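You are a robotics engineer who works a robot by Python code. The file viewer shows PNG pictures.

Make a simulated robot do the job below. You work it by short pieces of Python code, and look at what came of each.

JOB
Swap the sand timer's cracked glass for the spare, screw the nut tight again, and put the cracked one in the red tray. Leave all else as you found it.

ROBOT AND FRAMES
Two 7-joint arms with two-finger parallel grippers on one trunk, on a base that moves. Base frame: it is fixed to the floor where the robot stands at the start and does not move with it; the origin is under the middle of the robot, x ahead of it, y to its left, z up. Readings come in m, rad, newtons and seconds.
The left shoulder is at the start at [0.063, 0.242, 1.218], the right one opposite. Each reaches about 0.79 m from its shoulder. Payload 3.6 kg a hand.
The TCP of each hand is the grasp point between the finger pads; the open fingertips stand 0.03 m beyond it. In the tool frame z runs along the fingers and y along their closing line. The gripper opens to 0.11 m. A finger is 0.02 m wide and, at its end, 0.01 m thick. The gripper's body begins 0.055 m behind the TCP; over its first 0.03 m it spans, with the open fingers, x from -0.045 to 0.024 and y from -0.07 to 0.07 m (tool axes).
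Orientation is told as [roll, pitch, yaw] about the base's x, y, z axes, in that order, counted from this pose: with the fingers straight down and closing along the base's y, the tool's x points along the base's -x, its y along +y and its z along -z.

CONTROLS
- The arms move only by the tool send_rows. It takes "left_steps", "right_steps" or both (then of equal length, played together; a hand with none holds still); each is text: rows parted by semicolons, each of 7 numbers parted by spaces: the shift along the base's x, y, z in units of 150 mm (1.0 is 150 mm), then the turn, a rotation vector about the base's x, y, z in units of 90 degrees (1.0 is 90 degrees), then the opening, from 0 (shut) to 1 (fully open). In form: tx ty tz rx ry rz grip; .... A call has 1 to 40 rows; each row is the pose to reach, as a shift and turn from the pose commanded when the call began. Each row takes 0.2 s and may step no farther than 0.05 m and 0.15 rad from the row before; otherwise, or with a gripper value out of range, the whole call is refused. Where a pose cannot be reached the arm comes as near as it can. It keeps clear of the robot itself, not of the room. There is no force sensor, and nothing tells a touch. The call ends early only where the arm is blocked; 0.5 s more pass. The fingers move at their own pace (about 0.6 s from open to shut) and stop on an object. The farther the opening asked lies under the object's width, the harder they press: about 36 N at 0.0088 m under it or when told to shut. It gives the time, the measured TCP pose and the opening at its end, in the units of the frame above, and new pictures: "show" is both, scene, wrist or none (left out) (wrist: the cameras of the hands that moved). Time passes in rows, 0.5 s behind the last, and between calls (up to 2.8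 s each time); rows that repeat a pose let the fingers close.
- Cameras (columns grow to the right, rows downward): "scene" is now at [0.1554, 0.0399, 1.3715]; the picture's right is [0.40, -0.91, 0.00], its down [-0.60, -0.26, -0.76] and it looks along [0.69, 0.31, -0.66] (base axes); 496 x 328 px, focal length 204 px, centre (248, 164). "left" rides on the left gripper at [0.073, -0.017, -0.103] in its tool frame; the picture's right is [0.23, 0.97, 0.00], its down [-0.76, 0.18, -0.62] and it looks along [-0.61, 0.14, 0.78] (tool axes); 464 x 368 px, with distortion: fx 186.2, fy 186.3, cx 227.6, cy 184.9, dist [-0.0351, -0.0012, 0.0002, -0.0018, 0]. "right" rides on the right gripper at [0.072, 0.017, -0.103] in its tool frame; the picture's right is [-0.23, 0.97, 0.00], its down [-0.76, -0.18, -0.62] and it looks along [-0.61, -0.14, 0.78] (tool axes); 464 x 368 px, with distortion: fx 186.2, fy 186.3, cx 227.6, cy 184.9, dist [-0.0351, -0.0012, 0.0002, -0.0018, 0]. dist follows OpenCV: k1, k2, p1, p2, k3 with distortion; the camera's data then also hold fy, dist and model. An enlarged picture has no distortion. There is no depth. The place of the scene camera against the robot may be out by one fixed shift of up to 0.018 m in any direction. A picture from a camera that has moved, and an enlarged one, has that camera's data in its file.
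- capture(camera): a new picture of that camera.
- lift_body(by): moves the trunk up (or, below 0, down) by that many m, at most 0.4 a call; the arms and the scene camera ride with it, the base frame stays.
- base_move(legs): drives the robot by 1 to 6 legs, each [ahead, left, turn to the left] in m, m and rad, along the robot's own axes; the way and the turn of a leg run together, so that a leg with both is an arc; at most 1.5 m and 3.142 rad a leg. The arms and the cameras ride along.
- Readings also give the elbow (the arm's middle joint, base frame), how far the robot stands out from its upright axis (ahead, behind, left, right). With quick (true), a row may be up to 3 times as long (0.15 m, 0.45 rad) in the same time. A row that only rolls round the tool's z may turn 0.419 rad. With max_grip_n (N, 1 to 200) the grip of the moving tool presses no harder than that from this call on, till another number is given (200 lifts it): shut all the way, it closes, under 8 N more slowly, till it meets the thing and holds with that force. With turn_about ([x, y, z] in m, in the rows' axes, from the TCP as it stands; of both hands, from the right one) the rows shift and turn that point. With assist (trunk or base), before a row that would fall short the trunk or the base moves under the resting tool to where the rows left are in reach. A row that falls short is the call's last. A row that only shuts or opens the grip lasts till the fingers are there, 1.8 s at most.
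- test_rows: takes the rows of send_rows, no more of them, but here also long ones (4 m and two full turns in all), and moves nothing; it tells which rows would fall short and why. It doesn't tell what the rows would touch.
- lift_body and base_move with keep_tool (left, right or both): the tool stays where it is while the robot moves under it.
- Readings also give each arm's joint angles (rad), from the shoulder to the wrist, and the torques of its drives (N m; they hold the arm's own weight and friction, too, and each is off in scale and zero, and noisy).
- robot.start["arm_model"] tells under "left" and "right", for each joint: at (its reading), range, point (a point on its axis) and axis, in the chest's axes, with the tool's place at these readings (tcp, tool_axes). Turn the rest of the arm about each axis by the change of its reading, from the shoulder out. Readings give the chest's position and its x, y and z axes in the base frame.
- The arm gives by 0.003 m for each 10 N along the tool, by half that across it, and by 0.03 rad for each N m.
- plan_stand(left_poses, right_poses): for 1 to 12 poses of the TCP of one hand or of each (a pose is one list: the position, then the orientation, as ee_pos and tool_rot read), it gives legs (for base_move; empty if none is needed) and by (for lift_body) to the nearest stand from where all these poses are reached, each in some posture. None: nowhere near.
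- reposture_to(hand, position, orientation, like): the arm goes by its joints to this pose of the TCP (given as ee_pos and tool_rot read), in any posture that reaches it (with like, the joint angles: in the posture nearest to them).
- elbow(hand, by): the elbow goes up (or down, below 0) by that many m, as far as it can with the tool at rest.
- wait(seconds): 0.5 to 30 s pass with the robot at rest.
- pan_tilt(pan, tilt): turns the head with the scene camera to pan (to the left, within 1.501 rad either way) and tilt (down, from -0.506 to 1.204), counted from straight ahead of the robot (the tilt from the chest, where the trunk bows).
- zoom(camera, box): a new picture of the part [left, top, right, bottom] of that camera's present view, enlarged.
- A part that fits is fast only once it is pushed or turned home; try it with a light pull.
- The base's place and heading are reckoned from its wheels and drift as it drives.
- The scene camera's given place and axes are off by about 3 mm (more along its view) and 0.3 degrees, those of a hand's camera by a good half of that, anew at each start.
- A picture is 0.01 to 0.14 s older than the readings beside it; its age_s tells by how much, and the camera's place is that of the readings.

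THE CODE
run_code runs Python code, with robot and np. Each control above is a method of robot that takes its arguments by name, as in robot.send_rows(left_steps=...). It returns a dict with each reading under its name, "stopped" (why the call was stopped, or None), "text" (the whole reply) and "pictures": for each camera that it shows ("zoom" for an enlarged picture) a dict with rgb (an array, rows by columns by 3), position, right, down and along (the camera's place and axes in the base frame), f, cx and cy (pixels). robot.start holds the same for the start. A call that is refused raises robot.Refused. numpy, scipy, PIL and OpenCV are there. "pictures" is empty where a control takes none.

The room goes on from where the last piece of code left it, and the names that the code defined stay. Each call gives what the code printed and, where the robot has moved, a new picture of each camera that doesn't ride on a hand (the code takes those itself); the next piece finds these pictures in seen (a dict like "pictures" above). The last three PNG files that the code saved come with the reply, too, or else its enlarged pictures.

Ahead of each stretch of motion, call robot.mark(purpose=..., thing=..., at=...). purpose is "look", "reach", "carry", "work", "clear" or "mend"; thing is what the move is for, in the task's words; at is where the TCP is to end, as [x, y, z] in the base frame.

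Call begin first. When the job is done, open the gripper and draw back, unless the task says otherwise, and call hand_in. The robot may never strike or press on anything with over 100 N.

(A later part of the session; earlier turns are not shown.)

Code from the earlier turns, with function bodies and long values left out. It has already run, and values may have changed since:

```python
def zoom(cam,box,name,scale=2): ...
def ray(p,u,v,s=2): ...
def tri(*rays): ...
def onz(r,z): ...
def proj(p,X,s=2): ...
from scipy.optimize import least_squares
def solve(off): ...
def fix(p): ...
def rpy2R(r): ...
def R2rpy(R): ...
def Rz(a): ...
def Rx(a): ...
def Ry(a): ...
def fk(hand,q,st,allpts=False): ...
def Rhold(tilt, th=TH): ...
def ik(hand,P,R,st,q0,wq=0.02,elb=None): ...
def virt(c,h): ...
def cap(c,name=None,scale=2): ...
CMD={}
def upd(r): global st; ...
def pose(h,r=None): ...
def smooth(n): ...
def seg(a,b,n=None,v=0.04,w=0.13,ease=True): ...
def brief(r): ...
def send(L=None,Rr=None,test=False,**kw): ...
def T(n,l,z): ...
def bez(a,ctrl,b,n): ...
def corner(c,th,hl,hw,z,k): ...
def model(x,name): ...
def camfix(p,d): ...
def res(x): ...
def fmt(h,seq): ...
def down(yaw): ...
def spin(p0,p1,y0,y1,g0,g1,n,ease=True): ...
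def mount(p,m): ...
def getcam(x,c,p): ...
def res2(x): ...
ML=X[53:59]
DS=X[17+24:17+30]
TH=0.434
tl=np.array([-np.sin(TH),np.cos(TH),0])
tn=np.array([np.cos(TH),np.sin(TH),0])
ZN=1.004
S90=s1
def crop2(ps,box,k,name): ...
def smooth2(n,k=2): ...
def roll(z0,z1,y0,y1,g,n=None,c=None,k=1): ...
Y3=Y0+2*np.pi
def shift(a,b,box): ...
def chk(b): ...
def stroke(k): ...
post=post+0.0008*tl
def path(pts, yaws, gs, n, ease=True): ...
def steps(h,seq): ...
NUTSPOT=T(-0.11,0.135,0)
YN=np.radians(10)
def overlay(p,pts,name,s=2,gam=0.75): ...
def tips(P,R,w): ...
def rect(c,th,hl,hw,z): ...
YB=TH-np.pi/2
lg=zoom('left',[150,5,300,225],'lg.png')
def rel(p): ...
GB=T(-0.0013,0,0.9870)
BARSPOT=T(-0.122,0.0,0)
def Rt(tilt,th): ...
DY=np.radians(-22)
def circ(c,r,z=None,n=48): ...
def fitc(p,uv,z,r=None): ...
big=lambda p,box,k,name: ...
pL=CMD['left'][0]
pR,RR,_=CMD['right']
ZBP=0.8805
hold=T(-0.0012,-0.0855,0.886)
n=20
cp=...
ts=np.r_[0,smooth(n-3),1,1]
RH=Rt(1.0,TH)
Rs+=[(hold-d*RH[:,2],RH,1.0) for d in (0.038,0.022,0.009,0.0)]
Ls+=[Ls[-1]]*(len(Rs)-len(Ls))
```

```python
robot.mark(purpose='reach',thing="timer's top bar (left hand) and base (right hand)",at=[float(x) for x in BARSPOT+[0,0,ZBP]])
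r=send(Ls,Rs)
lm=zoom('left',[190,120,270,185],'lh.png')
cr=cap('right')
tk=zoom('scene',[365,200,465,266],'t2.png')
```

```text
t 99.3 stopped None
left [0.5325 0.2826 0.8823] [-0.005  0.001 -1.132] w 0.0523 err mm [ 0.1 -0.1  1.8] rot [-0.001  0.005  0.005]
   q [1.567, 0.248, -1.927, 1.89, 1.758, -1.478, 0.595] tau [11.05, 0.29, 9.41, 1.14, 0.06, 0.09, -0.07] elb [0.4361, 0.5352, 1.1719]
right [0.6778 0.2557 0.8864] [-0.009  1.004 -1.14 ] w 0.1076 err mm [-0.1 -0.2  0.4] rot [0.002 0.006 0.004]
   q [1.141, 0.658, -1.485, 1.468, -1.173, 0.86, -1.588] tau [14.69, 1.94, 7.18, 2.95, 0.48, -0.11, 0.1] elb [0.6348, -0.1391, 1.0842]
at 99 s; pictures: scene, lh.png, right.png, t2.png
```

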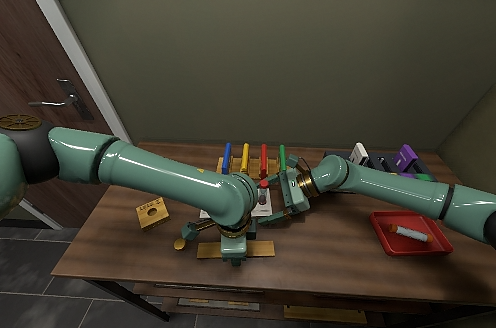

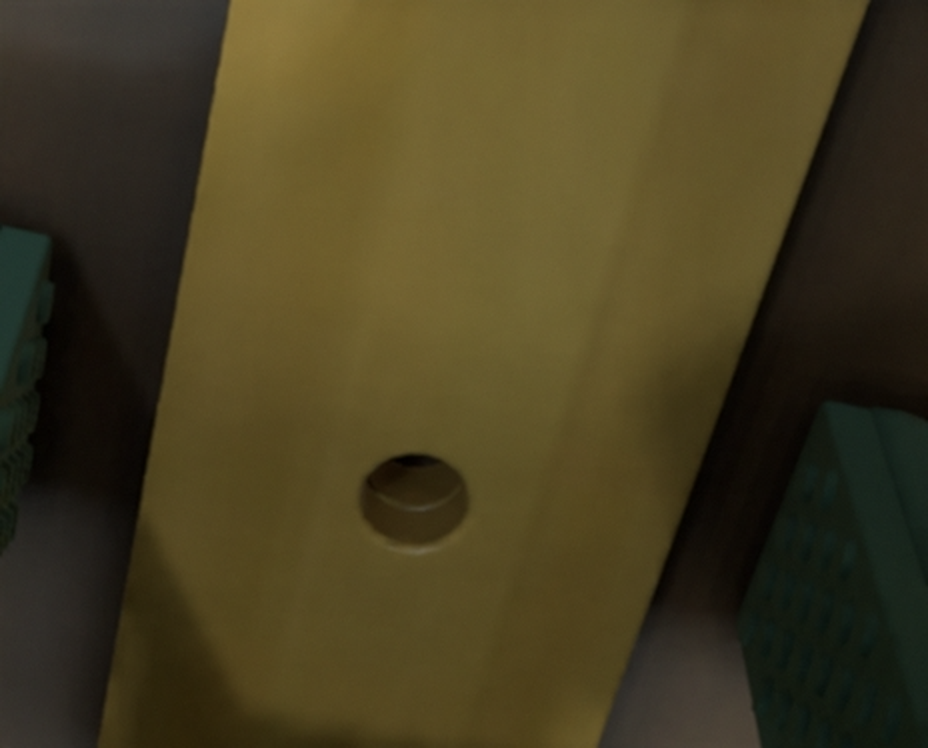

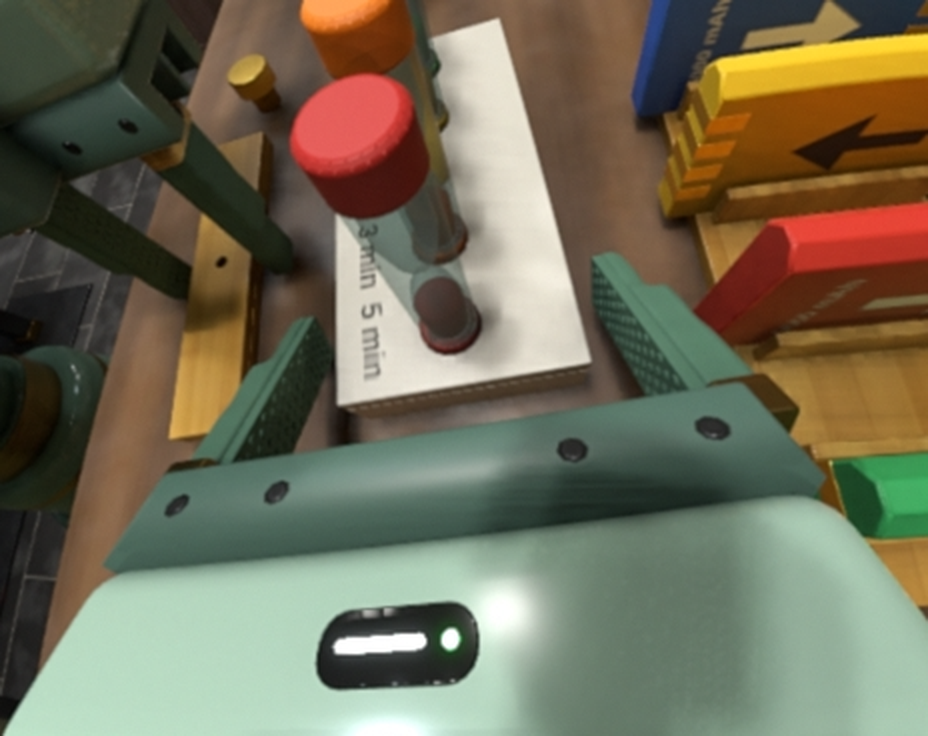

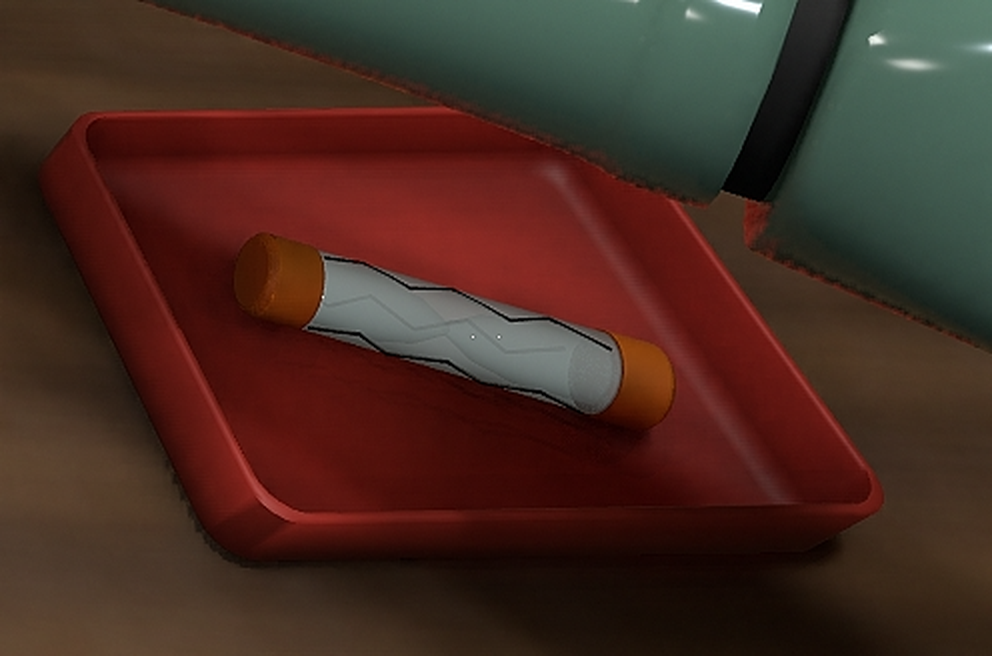

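```python
hold=hold+0.0009*tn
pL=CMD['left'][0]
r=send([(pL,down(YB),0.42),(pL,down(YB),0.36),(pL,down(YB),0.30),(pL,down(YB),0.0),(pL,down(YB),0.0)],[(hold,RH,g) for g in (0.92,0.86,0.81,0.76,0.70)],max_grip_n=200)
lm2=zoom('left',[190,120,270,185],'lh.png')
ZBSEAT=0.9865
robot.mark(purpose='carry',thing="timer's top bar (back on the stud)",at=[float(x) for x in GB])
H=T(-0.0013,0.0004,ZBSEAT+0.027)
A=path([pL,BARSPOT+[0,0,0.93],BARSPOT+[0,0,1.03],T(-0.02,0,1.032),H],[YB]*5,[0]*5,14)
print([rel(a[0]).round(3) for a in A])
r=send(A)
ln=zoom('left',[150,5,300,225],'lg.png')
ln2=zoom('left',[190,120,270,185],'lh.png')
sn=zoom('scene',[192,150,282,222],'sg.png')
```

```text
t 101.4 stopped None
left [0.5322 0.2821 0.8824] [ 0.001  0.    -1.134] w 0.0357 err mm [-0.2 -0.6  1.9] rot [ 0.    -0.001  0.003]
   q [1.567, 0.248, -1.929, 1.894, 1.752, -1.48, 0.6] tau [11.1, 0.18, 8.85, 1.0, -0.01, 0.08, -0.04] elb [0.4322, 0.5359, 1.1717]
right [0.6787 0.2551 0.886 ] [-0.001  0.999 -1.135] w 0.0901 err mm [-0.  -1.2  0. ] rot [-0.001  0.     0.003]
   q [1.14, 0.658, -1.484, 1.468, -1.175, 0.855, -1.588] tau [16.76, 1.45, 8.47, 2.88, 0.7, -0.33, 0.16] elb [0.6351, -0.1406, 1.0836]
[array([-0.122, -0.   ,  0.891]), array([-0.122, -0.   ,  0.905]), array([-0.122, -0.   ,  0.922]), array([-0.122, -0.   ,  0.941]), array([-0.122, -0.   ,  0.962]), array([-0.122, -0.   ,  0.985]), array([-0.117, -0.   ,  1.007]), array([-0.101, -0.   ,  1.024]), array([-0.079, -0.   ,  1.03 ]), array([-0.058,  0.   ,  1.031]), array([-0.039,  0.   ,  1.029]), array([-0.022,  0.   ,  1.026]), array([-0.01,  0.  ,  1.02]), array([-0.001,  0.   ,  1.014])]
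t 104.6 stopped None
left [0.6402 0.334  1.0145] [ 0.001  0.002 -1.134] w 0.0357 err mm [-1.5  0.2  1. ] rot [ 0.002 -0.     0.003]
   q [1.801, 0.248, -1.759, 1.55, 2.197, -1.696, 0.265] tau [13.15, 1.05, 9.99, -0.42, 0.02, 0.14, -0.02] elb [0.4391, 0.5348, 1.2487]
right [0.6788 0.2552 0.886 ] [-0.001  0.998 -1.135] w 0.0901 err mm [ 0.1 -1.1  0. ] rot [-0.002 -0.     0.003]
   q [1.141, 0.66, -1.485, 1.47, -1.176, 0.853, -1.585] tau [16.5, 1.9, 8.95, 2.6, 0.76, -0.14, -0.05] elb [0.6352, -0.1413, 1.0795]
at 105 s; pictures: scene, lg.png, lh.png, sg.png
```

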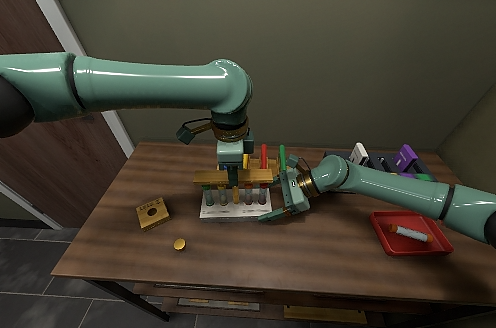

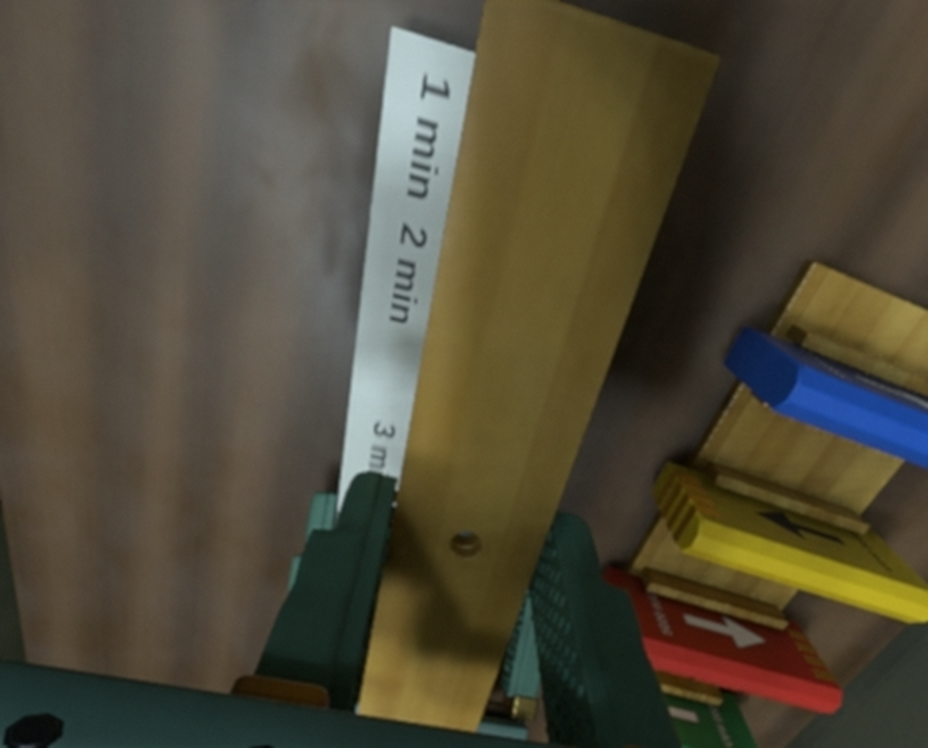

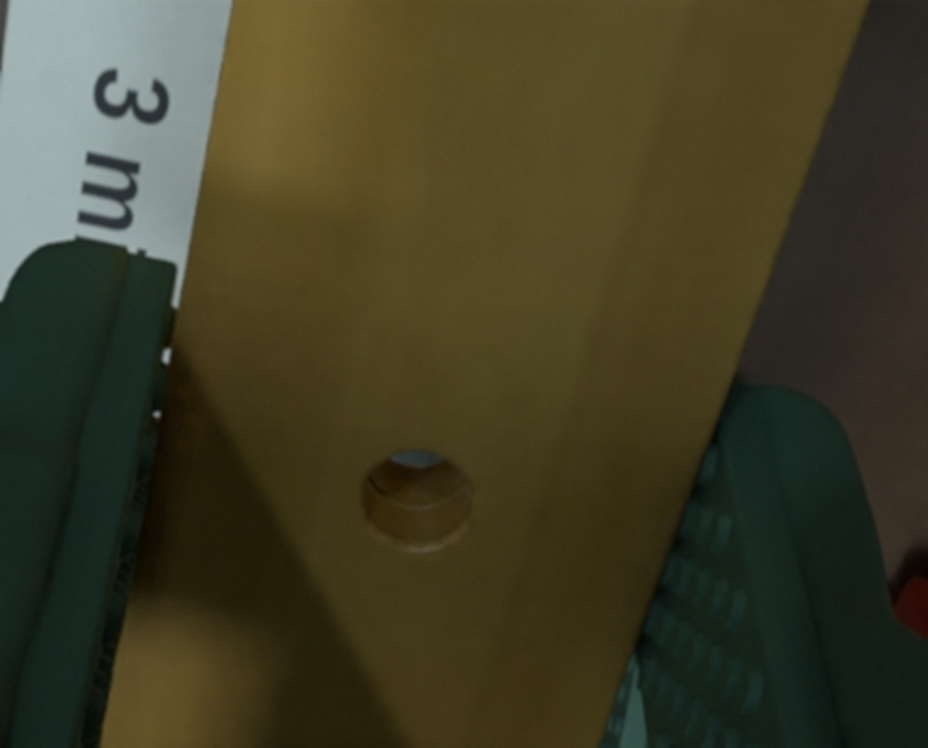

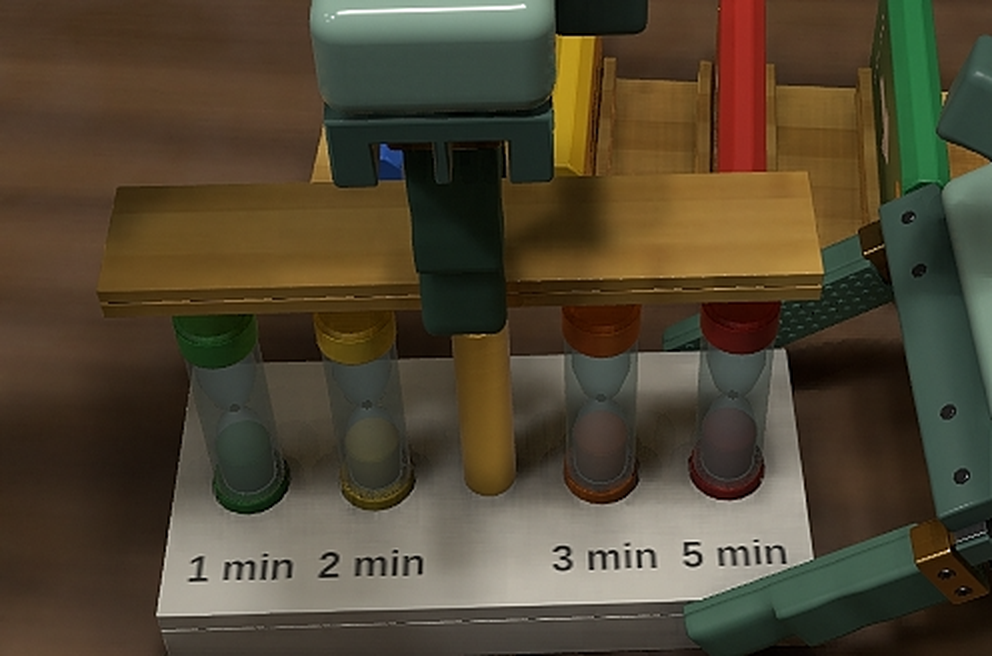

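```python
def barfit(p,pts):
    f=lambda x:np.concatenate([proj(p,corner(x[:2],x[3],0.0915,0.0179,x[2],k))-uv for k,uv in pts.items()])
    s=least_squares(f,[post[0],post[1],0.99,TH],x_scale=0.001);return rel(s.x[:3]),s.x[3],np.abs(s.fun).max()
SN=camfix(sn,DS)
print('now S',barfit(SN,dict(FL=(98,292),FR=(823,274),BR=(808,172),BL=(117,186))),'base',rel(onz(ray(SN,157,615),0.8806)),rel(onz(ray(SN,786,349),0.8806)))
Q=camfix(S90,DS)
print('ref S',barfit(Q,dict(FL=(128,350),FR=(823,334),BR=(809,233),BL=(146,247))),'base',rel(onz(ray(Q,158,615),0.8806)),rel(onz(ray(Q,787,350),0.8806)))
def lrel(p,hole,barBL,barFR,barBR,baseFL,edge,zbar):
    p=mount(p,ML)
    h=rel(onz(ray(p,*hole),zbar));a=rel(onz(ray(p,*barBL),zbar));b=rel(onz(ray(p,*barBR),zbar));c=rel(onz(ray(p,*barFR),zbar))
    f=rel(onz(ray(p,*baseFL),0.8806));e=rel(onz(ray(p,*edge),0.8806))
    thb=np.arctan2(f[0]-e[0],f[1]-e[1]);thbar=np.arctan2(a[0]-b[0],a[1]-b[1])
    ctr=f[:2]+0.045*np.array([np.cos(thb),-np.sin(thb)])-0.0947*np.array([np.sin(thb),np.cos(thb)])
    print('hole-ctr mm',((h[:2]-ctr)*1000).round(2),'barctr-ctr',(((a+c)/2)[:2]-ctr).round(4)*1000,'dth',round(thbar-thb,4),'len',np.linalg.norm(a-b).round(4),'ctr',ctr)
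lrel(lg,(460,472),(650,71),(360,686),(454,701),(388,19),(339,465),0.9685)
for zb in (0.9935,0.9945,0.9955): lrel(ln,(466,544),(719,58),(359,714),(479,731),(391,27),(338,505),zb)
crop2([lg,ln],(160,0,280,60),6,'c1.png')
```

```text
now S (array([-0.0016,  0.0013,  0.9939]), np.float64(0.430533653248714), np.float64(1.2073332838396027)) base [-0.0451  0.0936  0.8806] [ 0.0434 -0.0957  0.8806]
ref S (array([-0.0001, -0.0009,  0.9679]), np.float64(0.4289237472919357), np.float64(0.6851718379727743)) base [-0.0451  0.0938  0.8806] [ 0.0432 -0.0957  0.8806]
hole-ctr mm [-0.   -0.24] barctr-ctr [ 0.2 -0.2] dth -0.002 len 0.1834 ctr [-0.0005 -0.0013]
hole-ctr mm [-1.25  1.77] barctr-ctr [-1.2 15.4] dth -0.0052 len 0.1566 ctr [ 0.0002 -0.0012]
hole-ctr mm [-1.38  2.37] barctr-ctr [-1.3 15.8] dth -0.0052 len 0.1554 ctr [ 0.0002 -0.0012]
hole-ctr mm [-1.52  2.97] barctr-ctr [-1.5 16.3] dth -0.0052 len 0.1541 ctr [ 0.0002 -0.0012]
at 105 s; pictures: c1.png
```

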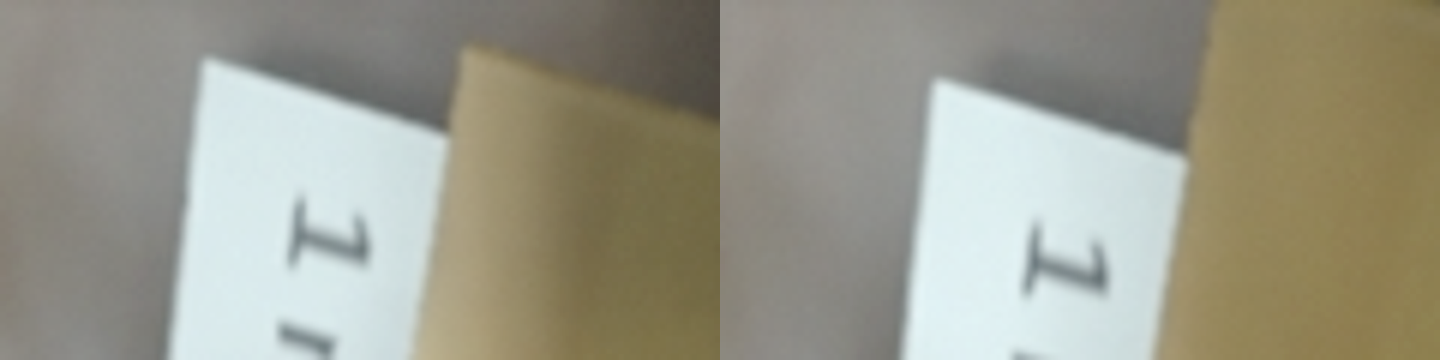

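```python
YB2=YB-0.002
H2=H+np.array([0.0014,-0.0012,-0.003])
r=send(seg(CMD['left'],(H2,down(YB2),0),n=2))
lo_=zoom('left',[150,5,300,225],'lg.png')
lo2=zoom('left',[190,120,270,185],'lh.png')
so=zoom('scene',[192,150,282,222],'sg.png')
print('S bar L',shift(sn,so,(40,85,90,155)),'bar R',shift(sn,so,(380,80,420,148)),'text',shift(sn,so,(85,270,400,300)))
print('L text',shift(ln,lo_,(185,5,225,110)))
```

```text
t 105.4 stopped None
left [0.6416 0.3336 1.0116] [-0.001  0.002 -1.14 ] w 0.0357 err mm [-1.5  1.   1.1] rot [ 0.001  0.002 -0.001]
   q [1.792, 0.241, -1.759, 1.539, 2.192, -1.695, 0.255] tau [13.01, 0.32, 9.89, -0.78, 0.15, 0.13, -0.04] elb [0.4362, 0.5359, 1.242]
right [0.679  0.2552 0.886 ] [-0.001  0.999 -1.135] w 0.0901 err mm [ 0.3 -1.1  0. ] rot [-0.001  0.     0.003]
   q [1.141, 0.658, -1.484, 1.468, -1.175, 0.855, -1.588] tau [16.42, 1.62, 8.57, 2.97, 0.79, -0.24, 0.02] elb [0.6362, -0.1408, 1.0839]
S bar L [5.09 1.35] bar R [1.96 2.49] text [ 0.19 -0.18]
L text [-2.88 -3.71]
at 105 s; pictures: scene, lg.png, lh.png, sg.png
```

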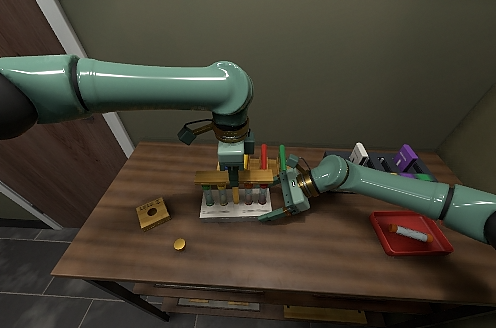

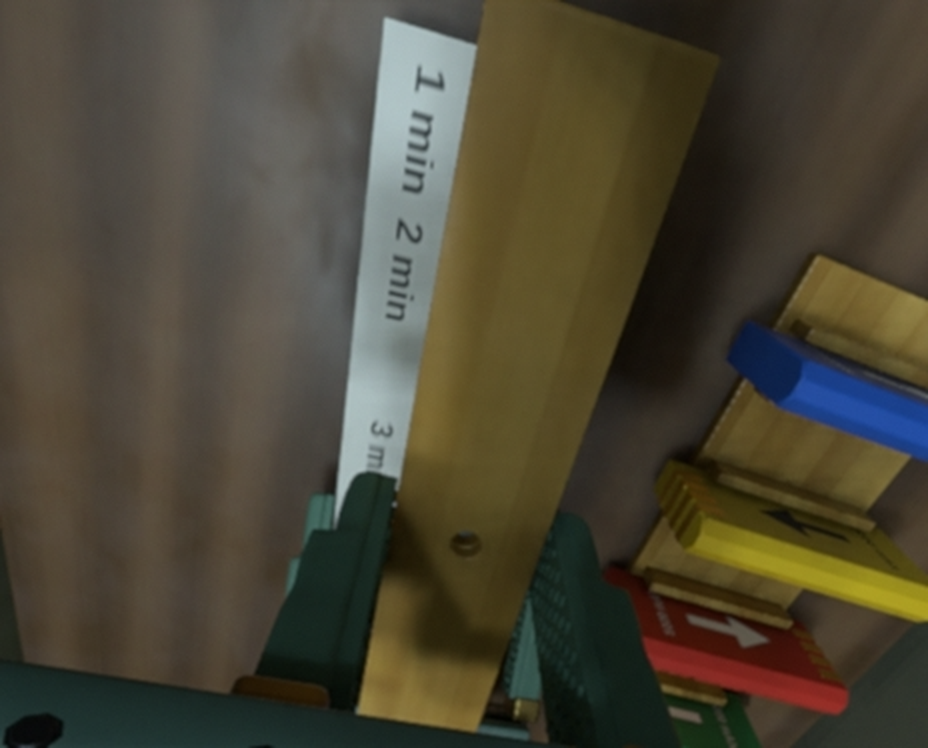

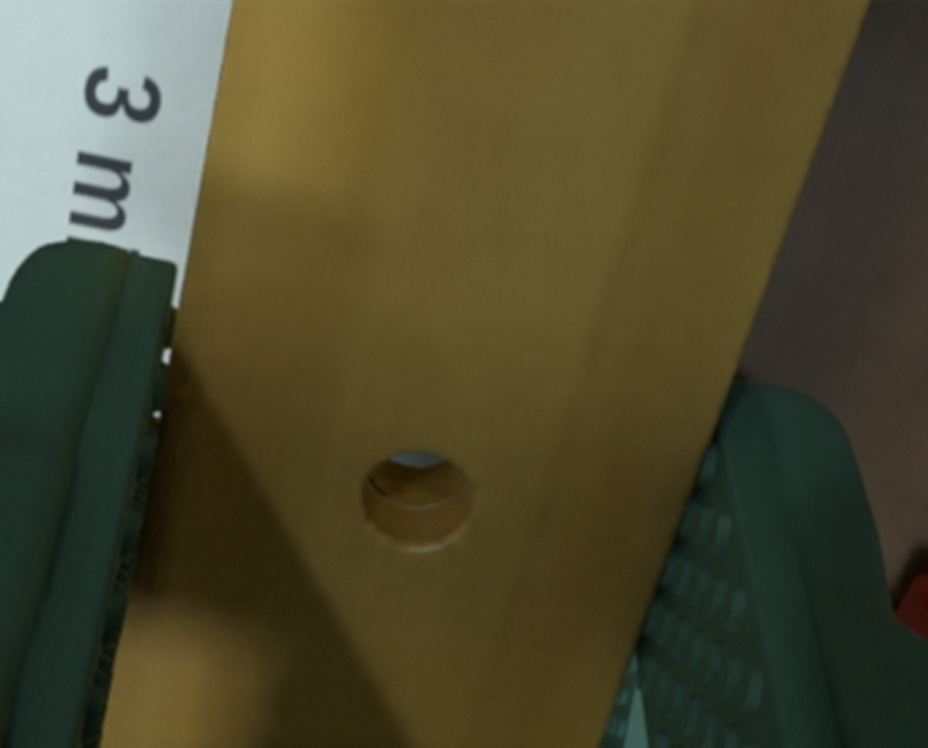

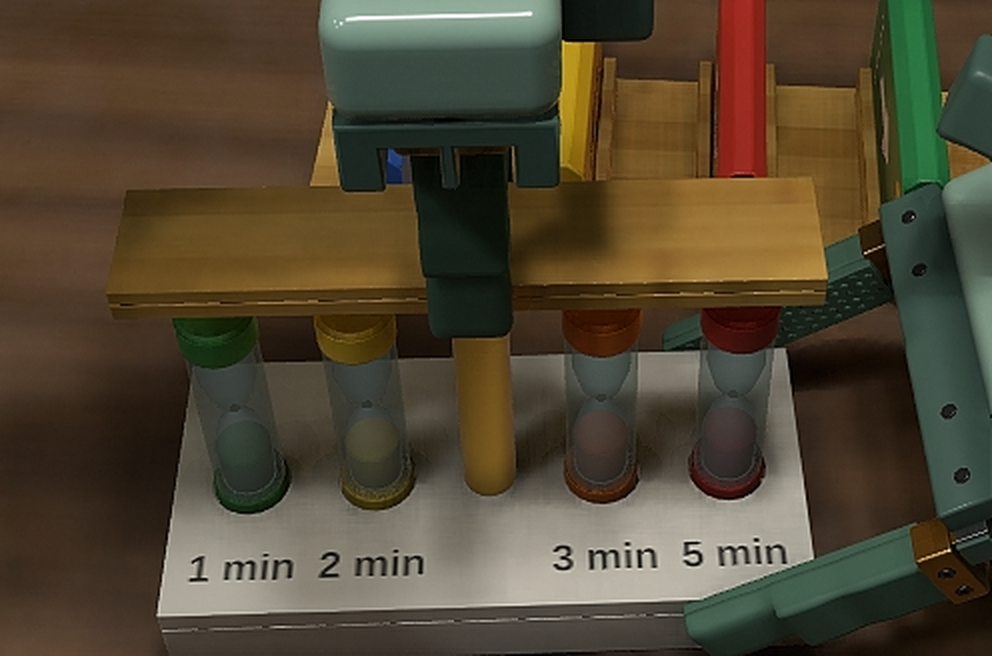

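```python
SO=camfix(so,DS)
print('now S',barfit(SO,dict(FL=(107.5,294.5),FR=(827,279),BR=(812,177),BL=(127,189))),'base',rel(onz(ray(SO,157.4,614.6),0.8806)),rel(onz(ray(SO,786.4,348.6),0.8806)))
for zb in (0.991,0.992): lrel(lo_,(466,544),(719,58),(359,714),(479,731),(385,17),(334,515),zb)
```

```text
now S (array([ 0.0002, -0.0001,  0.9903]), np.float64(0.4264120811830755), np.float64(0.8589724954687199)) base [-0.045   0.0935  0.8806] [ 0.0435 -0.0958  0.8806]
hole-ctr mm [-0.1   0.82] barctr-ctr [ 0.  14.3] dth -0.0006 len 0.1551 ctr [ 0.0003 -0.0025]
hole-ctr mm [-0.23  1.42] barctr-ctr [-0.1 14.8] dth -0.0006 len 0.1539 ctr [ 0.0003 -0.0025]
at 105 s; pictures: none, as the robot has not moved
```

```python
robot.mark(purpose='work',thing="timer's top bar (onto the stud and glasses)",at=[float(H2[0]),float(H2[1]),ZBSEAT])
H3=H2-0.0009*tl
YB2=YB-0.001
r=send([(H3-[0,0,dz],down(YB2),0) for dz in (0.0005,0.003,0.006,0.008)])
lp=zoom('left',[150,5,300,225],'lg.png')
lp2=zoom('left',[190,120,270,185],'lh.png')
sp=zoom('scene',[192,150,282,222],'sg.png')
```

```text
t 106.6 stopped None
left [0.6428 0.3317 1.0043] [-0.001  0.002 -1.139] w 0.0357 err mm [-0.7 -0.1  1.8] rot [ 0.001  0.002 -0.001]
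   q [1.778, 0.234, -1.763, 1.532, 2.175, -1.684, 0.253] tau [12.94, 0.85, 10.22, -0.24, 0.04, 0.2, -0.03] elb [0.4376, 0.5319, 1.2388]
right [0.679  0.2553 0.886 ] [-0.001  0.999 -1.135] w 0.0901 err mm [ 0.3 -1.   0. ] rot [-0.001  0.     0.003]
   q [1.141, 0.658, -1.484, 1.468, -1.175, 0.855, -1.588] tau [16.6, 1.31, 8.26, 2.97, 0.73, 0.11, 0.03] elb [0.6362, -0.1408, 1.0839]
at 107 s; pictures: scene, lg.png, lh.png, sg.png
```

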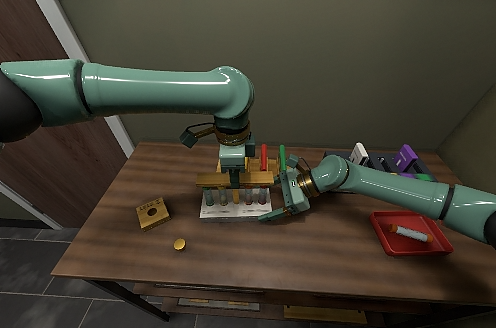

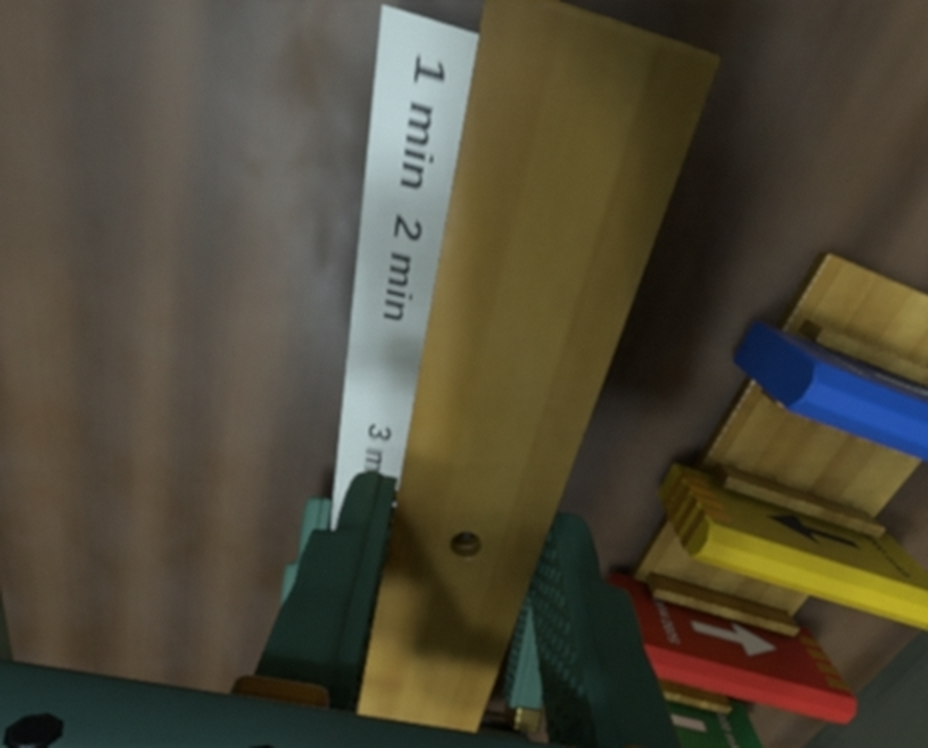

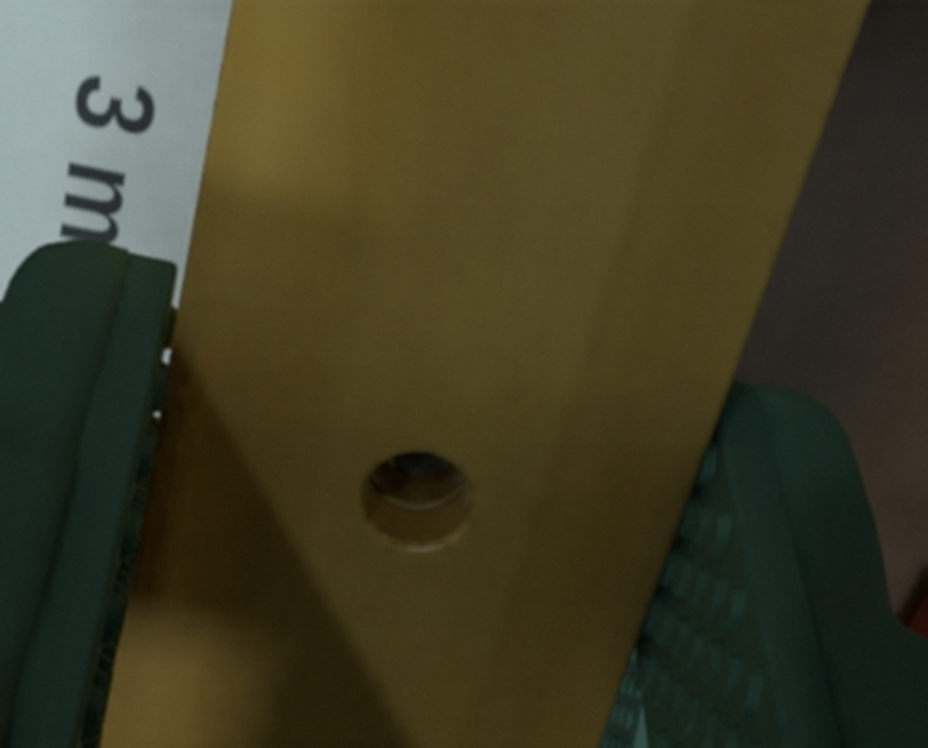

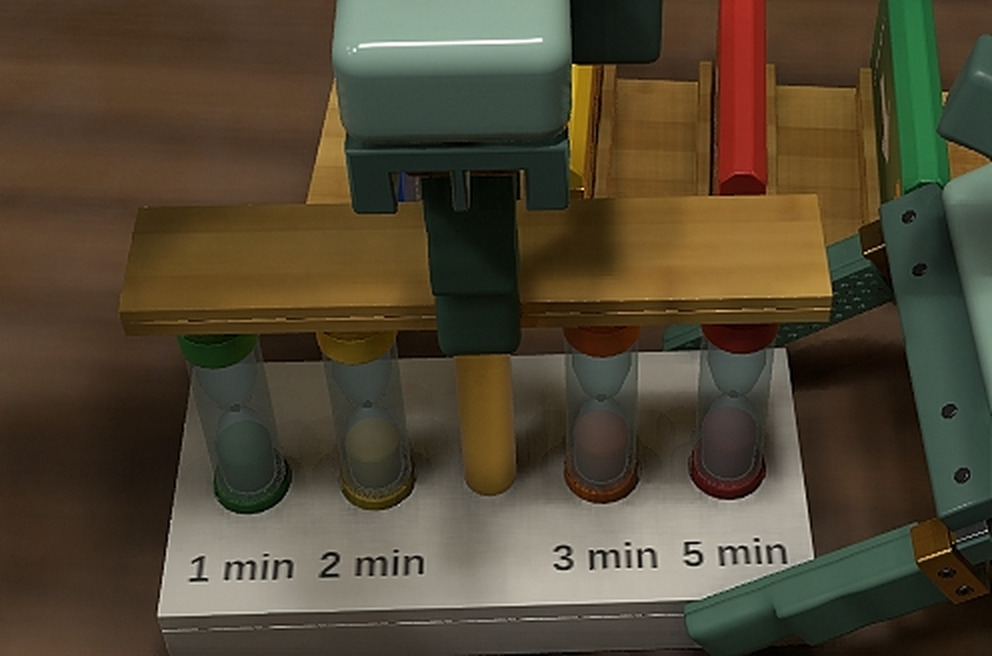

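```python
SPc=camfix(sp,DS)
f=barfit(SPc,dict(FL=(120,312),FR=(832,296),BR=(818,194),BL=(138,207)));print(f,rel(onz(ray(SPc,158.5,614.6),0.8806)))
dl=np.clip(-0.0010-f[0][1],-0.001,0.001);print(dl)
H4=H3+dl*tl;H4[2]=0
zs=[0.999,0.995,0.992,0.9895,0.9875,0.9862]
r=send([(H4+[0,0,z],down(YB2),0) for z in zs])
lq=zoom('left',[150,5,300,225],'lg.png')
lq2=zoom('left',[190,120,270,185],'lh.png')
sq=zoom('scene',[192,162,282,222],'sg.png')
chk(sq)
```

```text
(array([-0.0003, -0.002 ,  0.9838]), np.float64(0.42773920742699634), np.float64(1.1548979275445959)) [-0.045   0.0933  0.8806]
0.001
t 108.0 stopped None
left [0.6421 0.3313 0.9883] [-0.001  0.002 -1.139] w 0.0357 err mm [-1.  -1.4  2.1] rot [ 0.001  0.002 -0.001]
   q [1.747, 0.234, -1.772, 1.532, 2.133, -1.662, 0.248] tau [11.59, -0.13, 8.98, -0.16, 0.21, 0.22, -0.09] elb [0.4416, 0.5283, 1.2322]
right [0.679  0.2552 0.886 ] [-0.001  0.999 -1.135] w 0.0901 err mm [ 0.3 -1.1  0. ] rot [-0.001  0.     0.003]
   q [1.141, 0.658, -1.484, 1.468, -1.175, 0.855, -1.588] tau [16.67, 1.49, 8.03, 2.75, 0.71, -0.11, 0.18] elb [0.6362, -0.1408, 1.0839]
[0.3554 0.1852 1.3638] rack [-0.04 -0.02] barL [-11.66   1.02] textL [0.42 0.76] textR [0.54 0.  ] barR [0.97 1.99] nut [3.22 9.19] finger [ 9.45 -4.39]
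at 108 s; pictures: scene, lg.png, lh.png, sg.png
```

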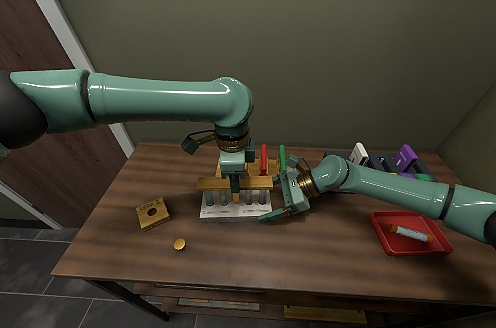

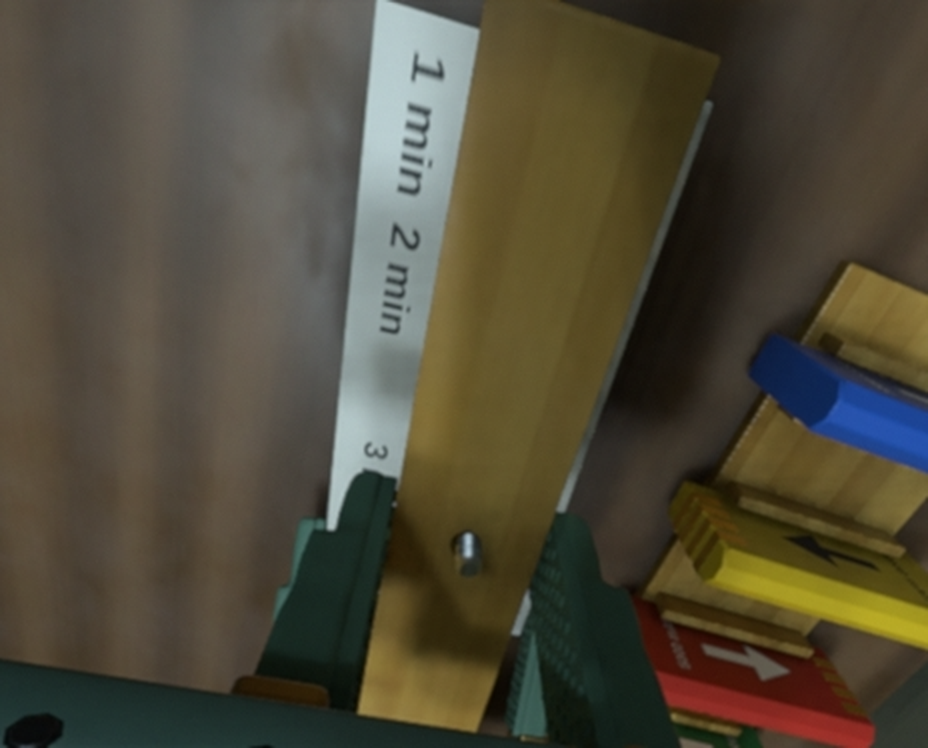

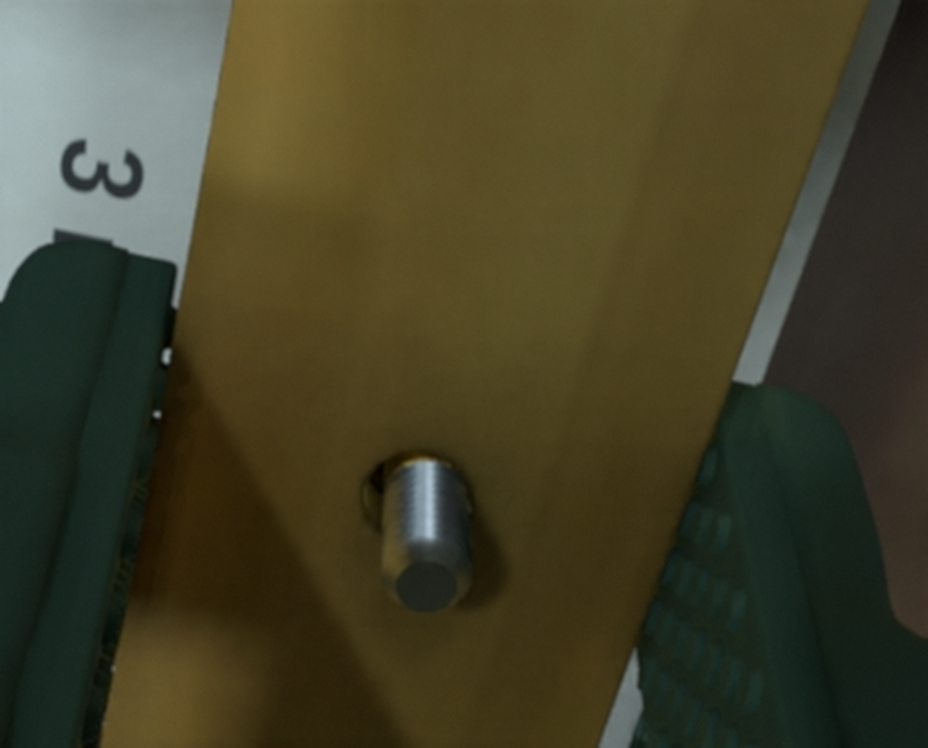

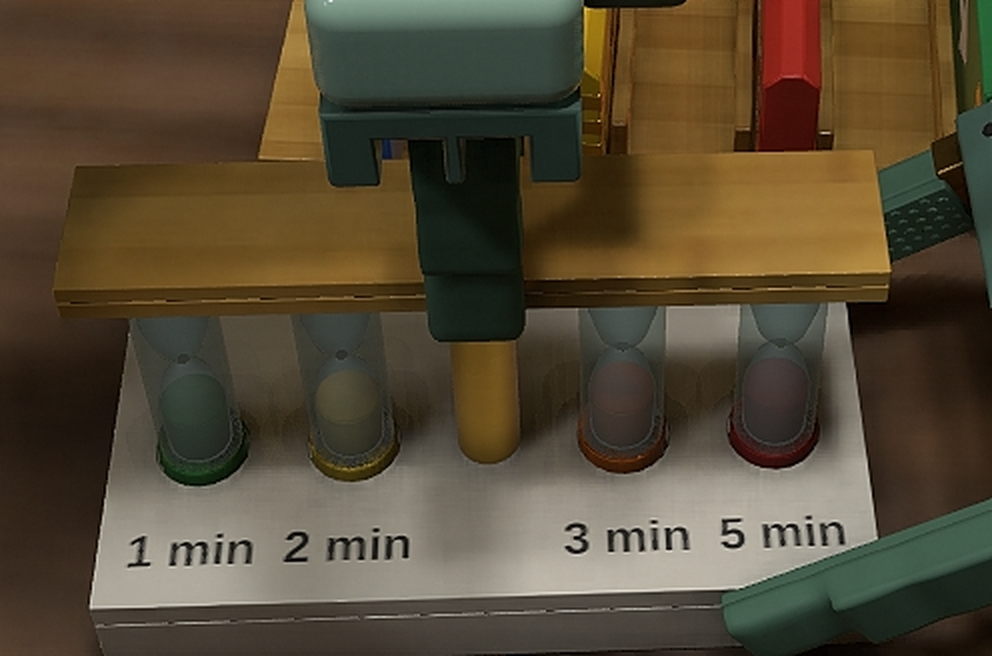

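```python
robot.mark(purpose='clear',thing="timer's top bar",at=[float(x) for x in H4+[0,0,1.03]])
p=CMD['left'][0]
r=send([(p,down(YB2),0.46)])
robot.mark(purpose='reach',thing='nut',at=[float(x) for x in NUTSPOT+[0,0,0.8865]])
NP=NUTSPOT+0.0006*down(YN)[:,0]
A=[(p+[0,0,dz],down(YB2),0.46) for dz in (0.005,0.014)]
A+=path([A[-1][0],p+[0,0,0.06],NP+[0,0,1.04]+0.015*tn-0.015*tl,NP+[0,0,0.94],NP+[0,0,0.892]],[YB2,YB2+0.05,YN-0.35,YN,YN],[0.46,0.46,0.42,0.40,0.38],16)
A+=[(NP+[0,0,0.8865],down(YN),0.38)]
print([rel(a[0]).round(3) for a in A],steps('left',A))
r=send(A)
nr=zoom('left',[180,130,290,220],'le.png')
sr=zoom('scene',[192,162,282,222],'sg.png')
```

```text
t 108.6 stopped None
left [0.6426 0.3311 0.9867] [-0.001  0.002 -1.139] w 0.0503 err mm [-0.5 -1.6  0.5] rot [ 0.001  0.002 -0.001]
   q [1.744, 0.234, -1.772, 1.529, 2.131, -1.66, 0.246] tau [13.2, 0.14, 10.27, -0.55, 0.12, 0.04, -0.09] elb [0.4425, 0.5328, 1.2271]
right [0.679  0.2552 0.886 ] [-0.001  0.999 -1.135] w 0.0901 err mm [ 0.3 -1.1  0. ] rot [-0.001  0.     0.003]
   q [1.141, 0.658, -1.484, 1.468, -1.176, 0.855, -1.588] tau [16.44, 1.61, 7.8, 3.13, 0.61, -0.25, 0.27] elb [0.6362, -0.1408, 1.0839]
[array([-0.001, -0.001,  0.991]), array([-0.001, -0.001,  1.   ]), array([-0.002,  0.001,  1.016]), array([-0.007,  0.008,  1.028]), array([-0.015,  0.017,  1.036]), array([-0.024,  0.028,  1.041]), array([-0.034,  0.042,  1.043]), array([-0.046,  0.056,  1.043]), array([-0.058,  0.072,  1.042]), array([-0.07 ,  0.087,  1.039]), array([-0.081,  0.101,  1.032]), array([-0.091,  0.113,  1.022]), array([-0.099,  0.123,  1.007]), array([-0.104,  0.128,  0.985]), array([-0.107,  0.131,  0.96 ]), array([-0.109,  0.134,  0.935]), array([-0.11 ,  0.135,  0.912]), array([-0.111,  0.135,  0.892]), array([-0.111,  0.135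,  0.886])] (np.float64(0.025049722284837882), np.float64(0.12013922530709198))
t 113.2 stopped None
left [0.4862 0.4099 0.8888] [ 0.002 -0.003  0.169] w 0.042 err mm [ 0.3 -0.3  2.3] rot [ 0.002 -0.003 -0.006]
   q [1.763, 0.625, -2.159, 2.119, 1.67, -1.271, 1.663] tau [10.77, 0.5, 8.31, 0.8, 0.12, 0.08, -0.09] elb [0.3557, 0.6254, 1.2247]
right [0.6791 0.2551 0.8861] [-0.001  0.999 -1.135] w 0.0901 err mm [ 0.4 -1.2  0.1] rot [-0.001  0.     0.003]
   q [1.141, 0.658, -1.484, 1.468, -1.176, 0.857, -1.588] tau [16.05, 1.6, 8.4, 3.54, 0.81, -0.29, 0.15] elb [0.634, -0.1382, 1.0848]
at 113 s; pictures: scene, le.png, sg.png
```

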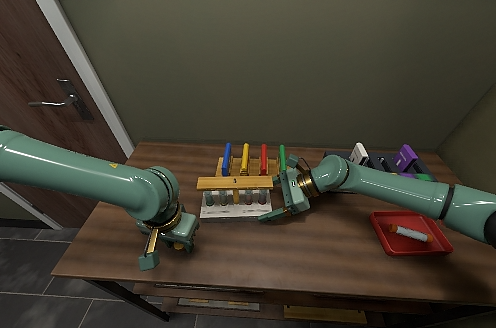

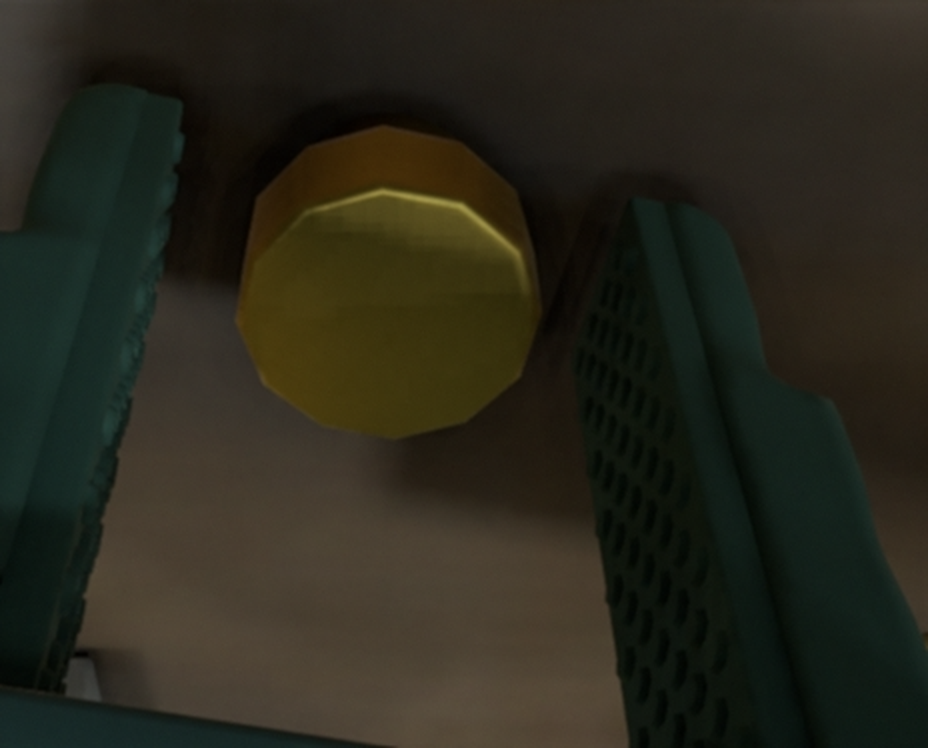

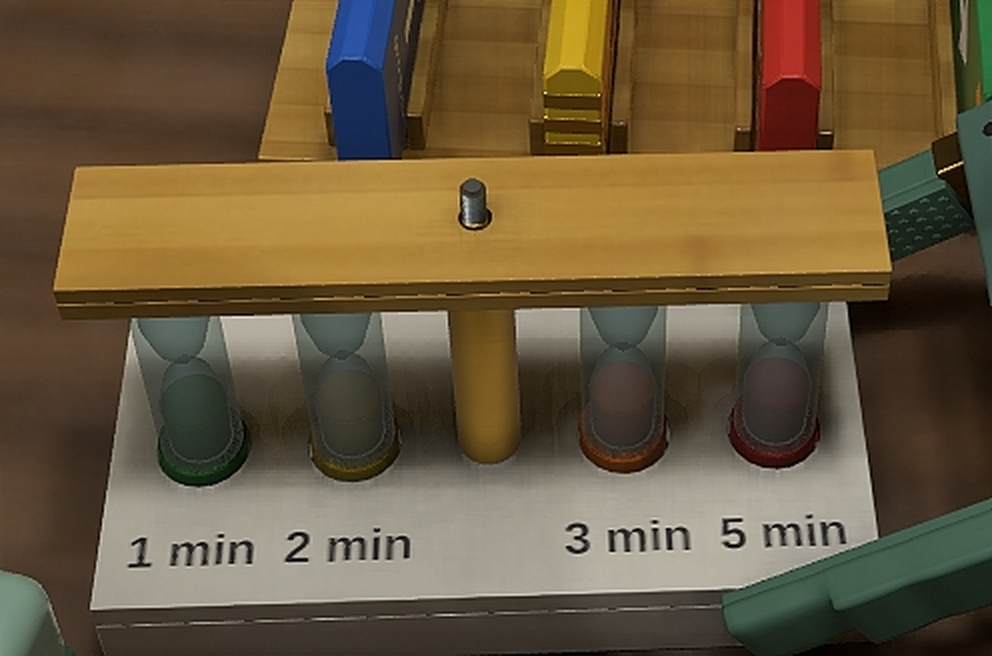

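```python
p=CMD['left'][0]
r=send([(p,down(YN),0.28),(p,down(YN),0.0)])
nr2=zoom('left',[180,130,290,220],'le.png')
STUD=np.array([0.6434,0.3330,0.])
robot.mark(purpose='carry',thing='nut (onto the stud)',at=[float(x) for x in STUD+[0,0,ZN+0.006]])
A=path([p,p+[0,0,0.05],NP+[0,0,1.045],STUD+[0,0,1.055],STUD+[0,0,ZN+0.022]],[YN,YN,YN+0.5,Y3,Y3],[0]*5,17)
A+=[(STUD+[0,0,ZN+0.017],down(Y3),0),(STUD+[0,0,ZN+0.0145],down(Y3),0)]
print([rel(a[0]).round(3) for a in A],steps('left',A))
r=send(A)
ls1=zoom('left',[150,5,300,225],'lg.png')
ls2=zoom('left',[180,130,290,220],'le.png')
ss=zoom('scene',[192,162,282,222],'sg.png')
```

```text
t 114.2 stopped None
left [0.4863 0.4098 0.8888] [ 0.002 -0.002  0.169] w 0.026 err mm [ 0.4 -0.4  2.3] rot [ 0.002 -0.002 -0.006]
   q [1.763, 0.623, -2.159, 2.117, 1.672, -1.271, 1.662] tau [10.76, -0.01, 8.28, 1.05, 0.08, 0.11, -0.06] elb [0.3557, 0.6254, 1.2247]
right [0.6791 0.2551 0.8861] [-0.001  0.999 -1.135] w 0.0901 err mm [ 0.4 -1.2  0.1] rot [-0.001  0.     0.003]
   q [1.141, 0.658, -1.485, 1.468, -1.176, 0.857, -1.588] tau [16.09, 1.25, 8.34, 3.13, 0.88, -0.03, -0.04] elb [0.634, -0.1382, 1.0848]
[array([-0.111,  0.135,  0.907]), array([-0.111,  0.135,  0.931]), array([-0.111,  0.135,  0.955]), array([-0.111,  0.135,  0.978]), array([-0.11 ,  0.135,  1.   ]), array([-0.106,  0.13 ,  1.017]), array([-0.099,  0.121,  1.03 ]), array([-0.089,  0.109,  1.039]), array([-0.078,  0.095,  1.045]), array([-0.066,  0.08 ,  1.048]), array([-0.053,  0.065,  1.05 ]), array([-0.041,  0.05 ,  1.051]), array([-0.03 ,  0.036,  1.05 ]), array([-0.02 ,  0.024,  1.049]), array([-0.011,  0.013,  1.045]), array([-0.004,  0.004,  1.039]), array([-0.   , -0.001,  1.026]), array([-0.   , -0.001,  1.021]), array([-0.   , -0.001,  1.018])] (np.float64(0.023747735288128125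), np.float64(0.1316584420956414))
t 118.7 stopped None
left [0.6424 0.3319 1.0201] [-0.005 -0.004  1.744] w 0.026 err mm [-1.  -1.1  1.6] rot [ 0.005 -0.004 -0.001]
   q [2.138, 0.099, -2.206, 1.541, 2.445, -1.248, 2.841] tau [13.35, 2.51, 7.88, -2.64, 0.07, 0.09, -0.08] elb [0.4322, 0.4893, 1.3355]
right [0.6791 0.2551 0.8861] [-0.003  0.998 -1.135] w 0.0901 err mm [ 0.4 -1.2  0.1] rot [-0.002  0.001  0.004]
   q [1.143, 0.658, -1.485, 1.468, -1.176, 0.857, -1.588] tau [16.18, 1.5, 8.08, 3.02, 0.72, -0.17, 0.13] elb [0.634, -0.1382, 1.0848]
at 119 s; pictures: scene, lg.png, le.png, sg.png
```

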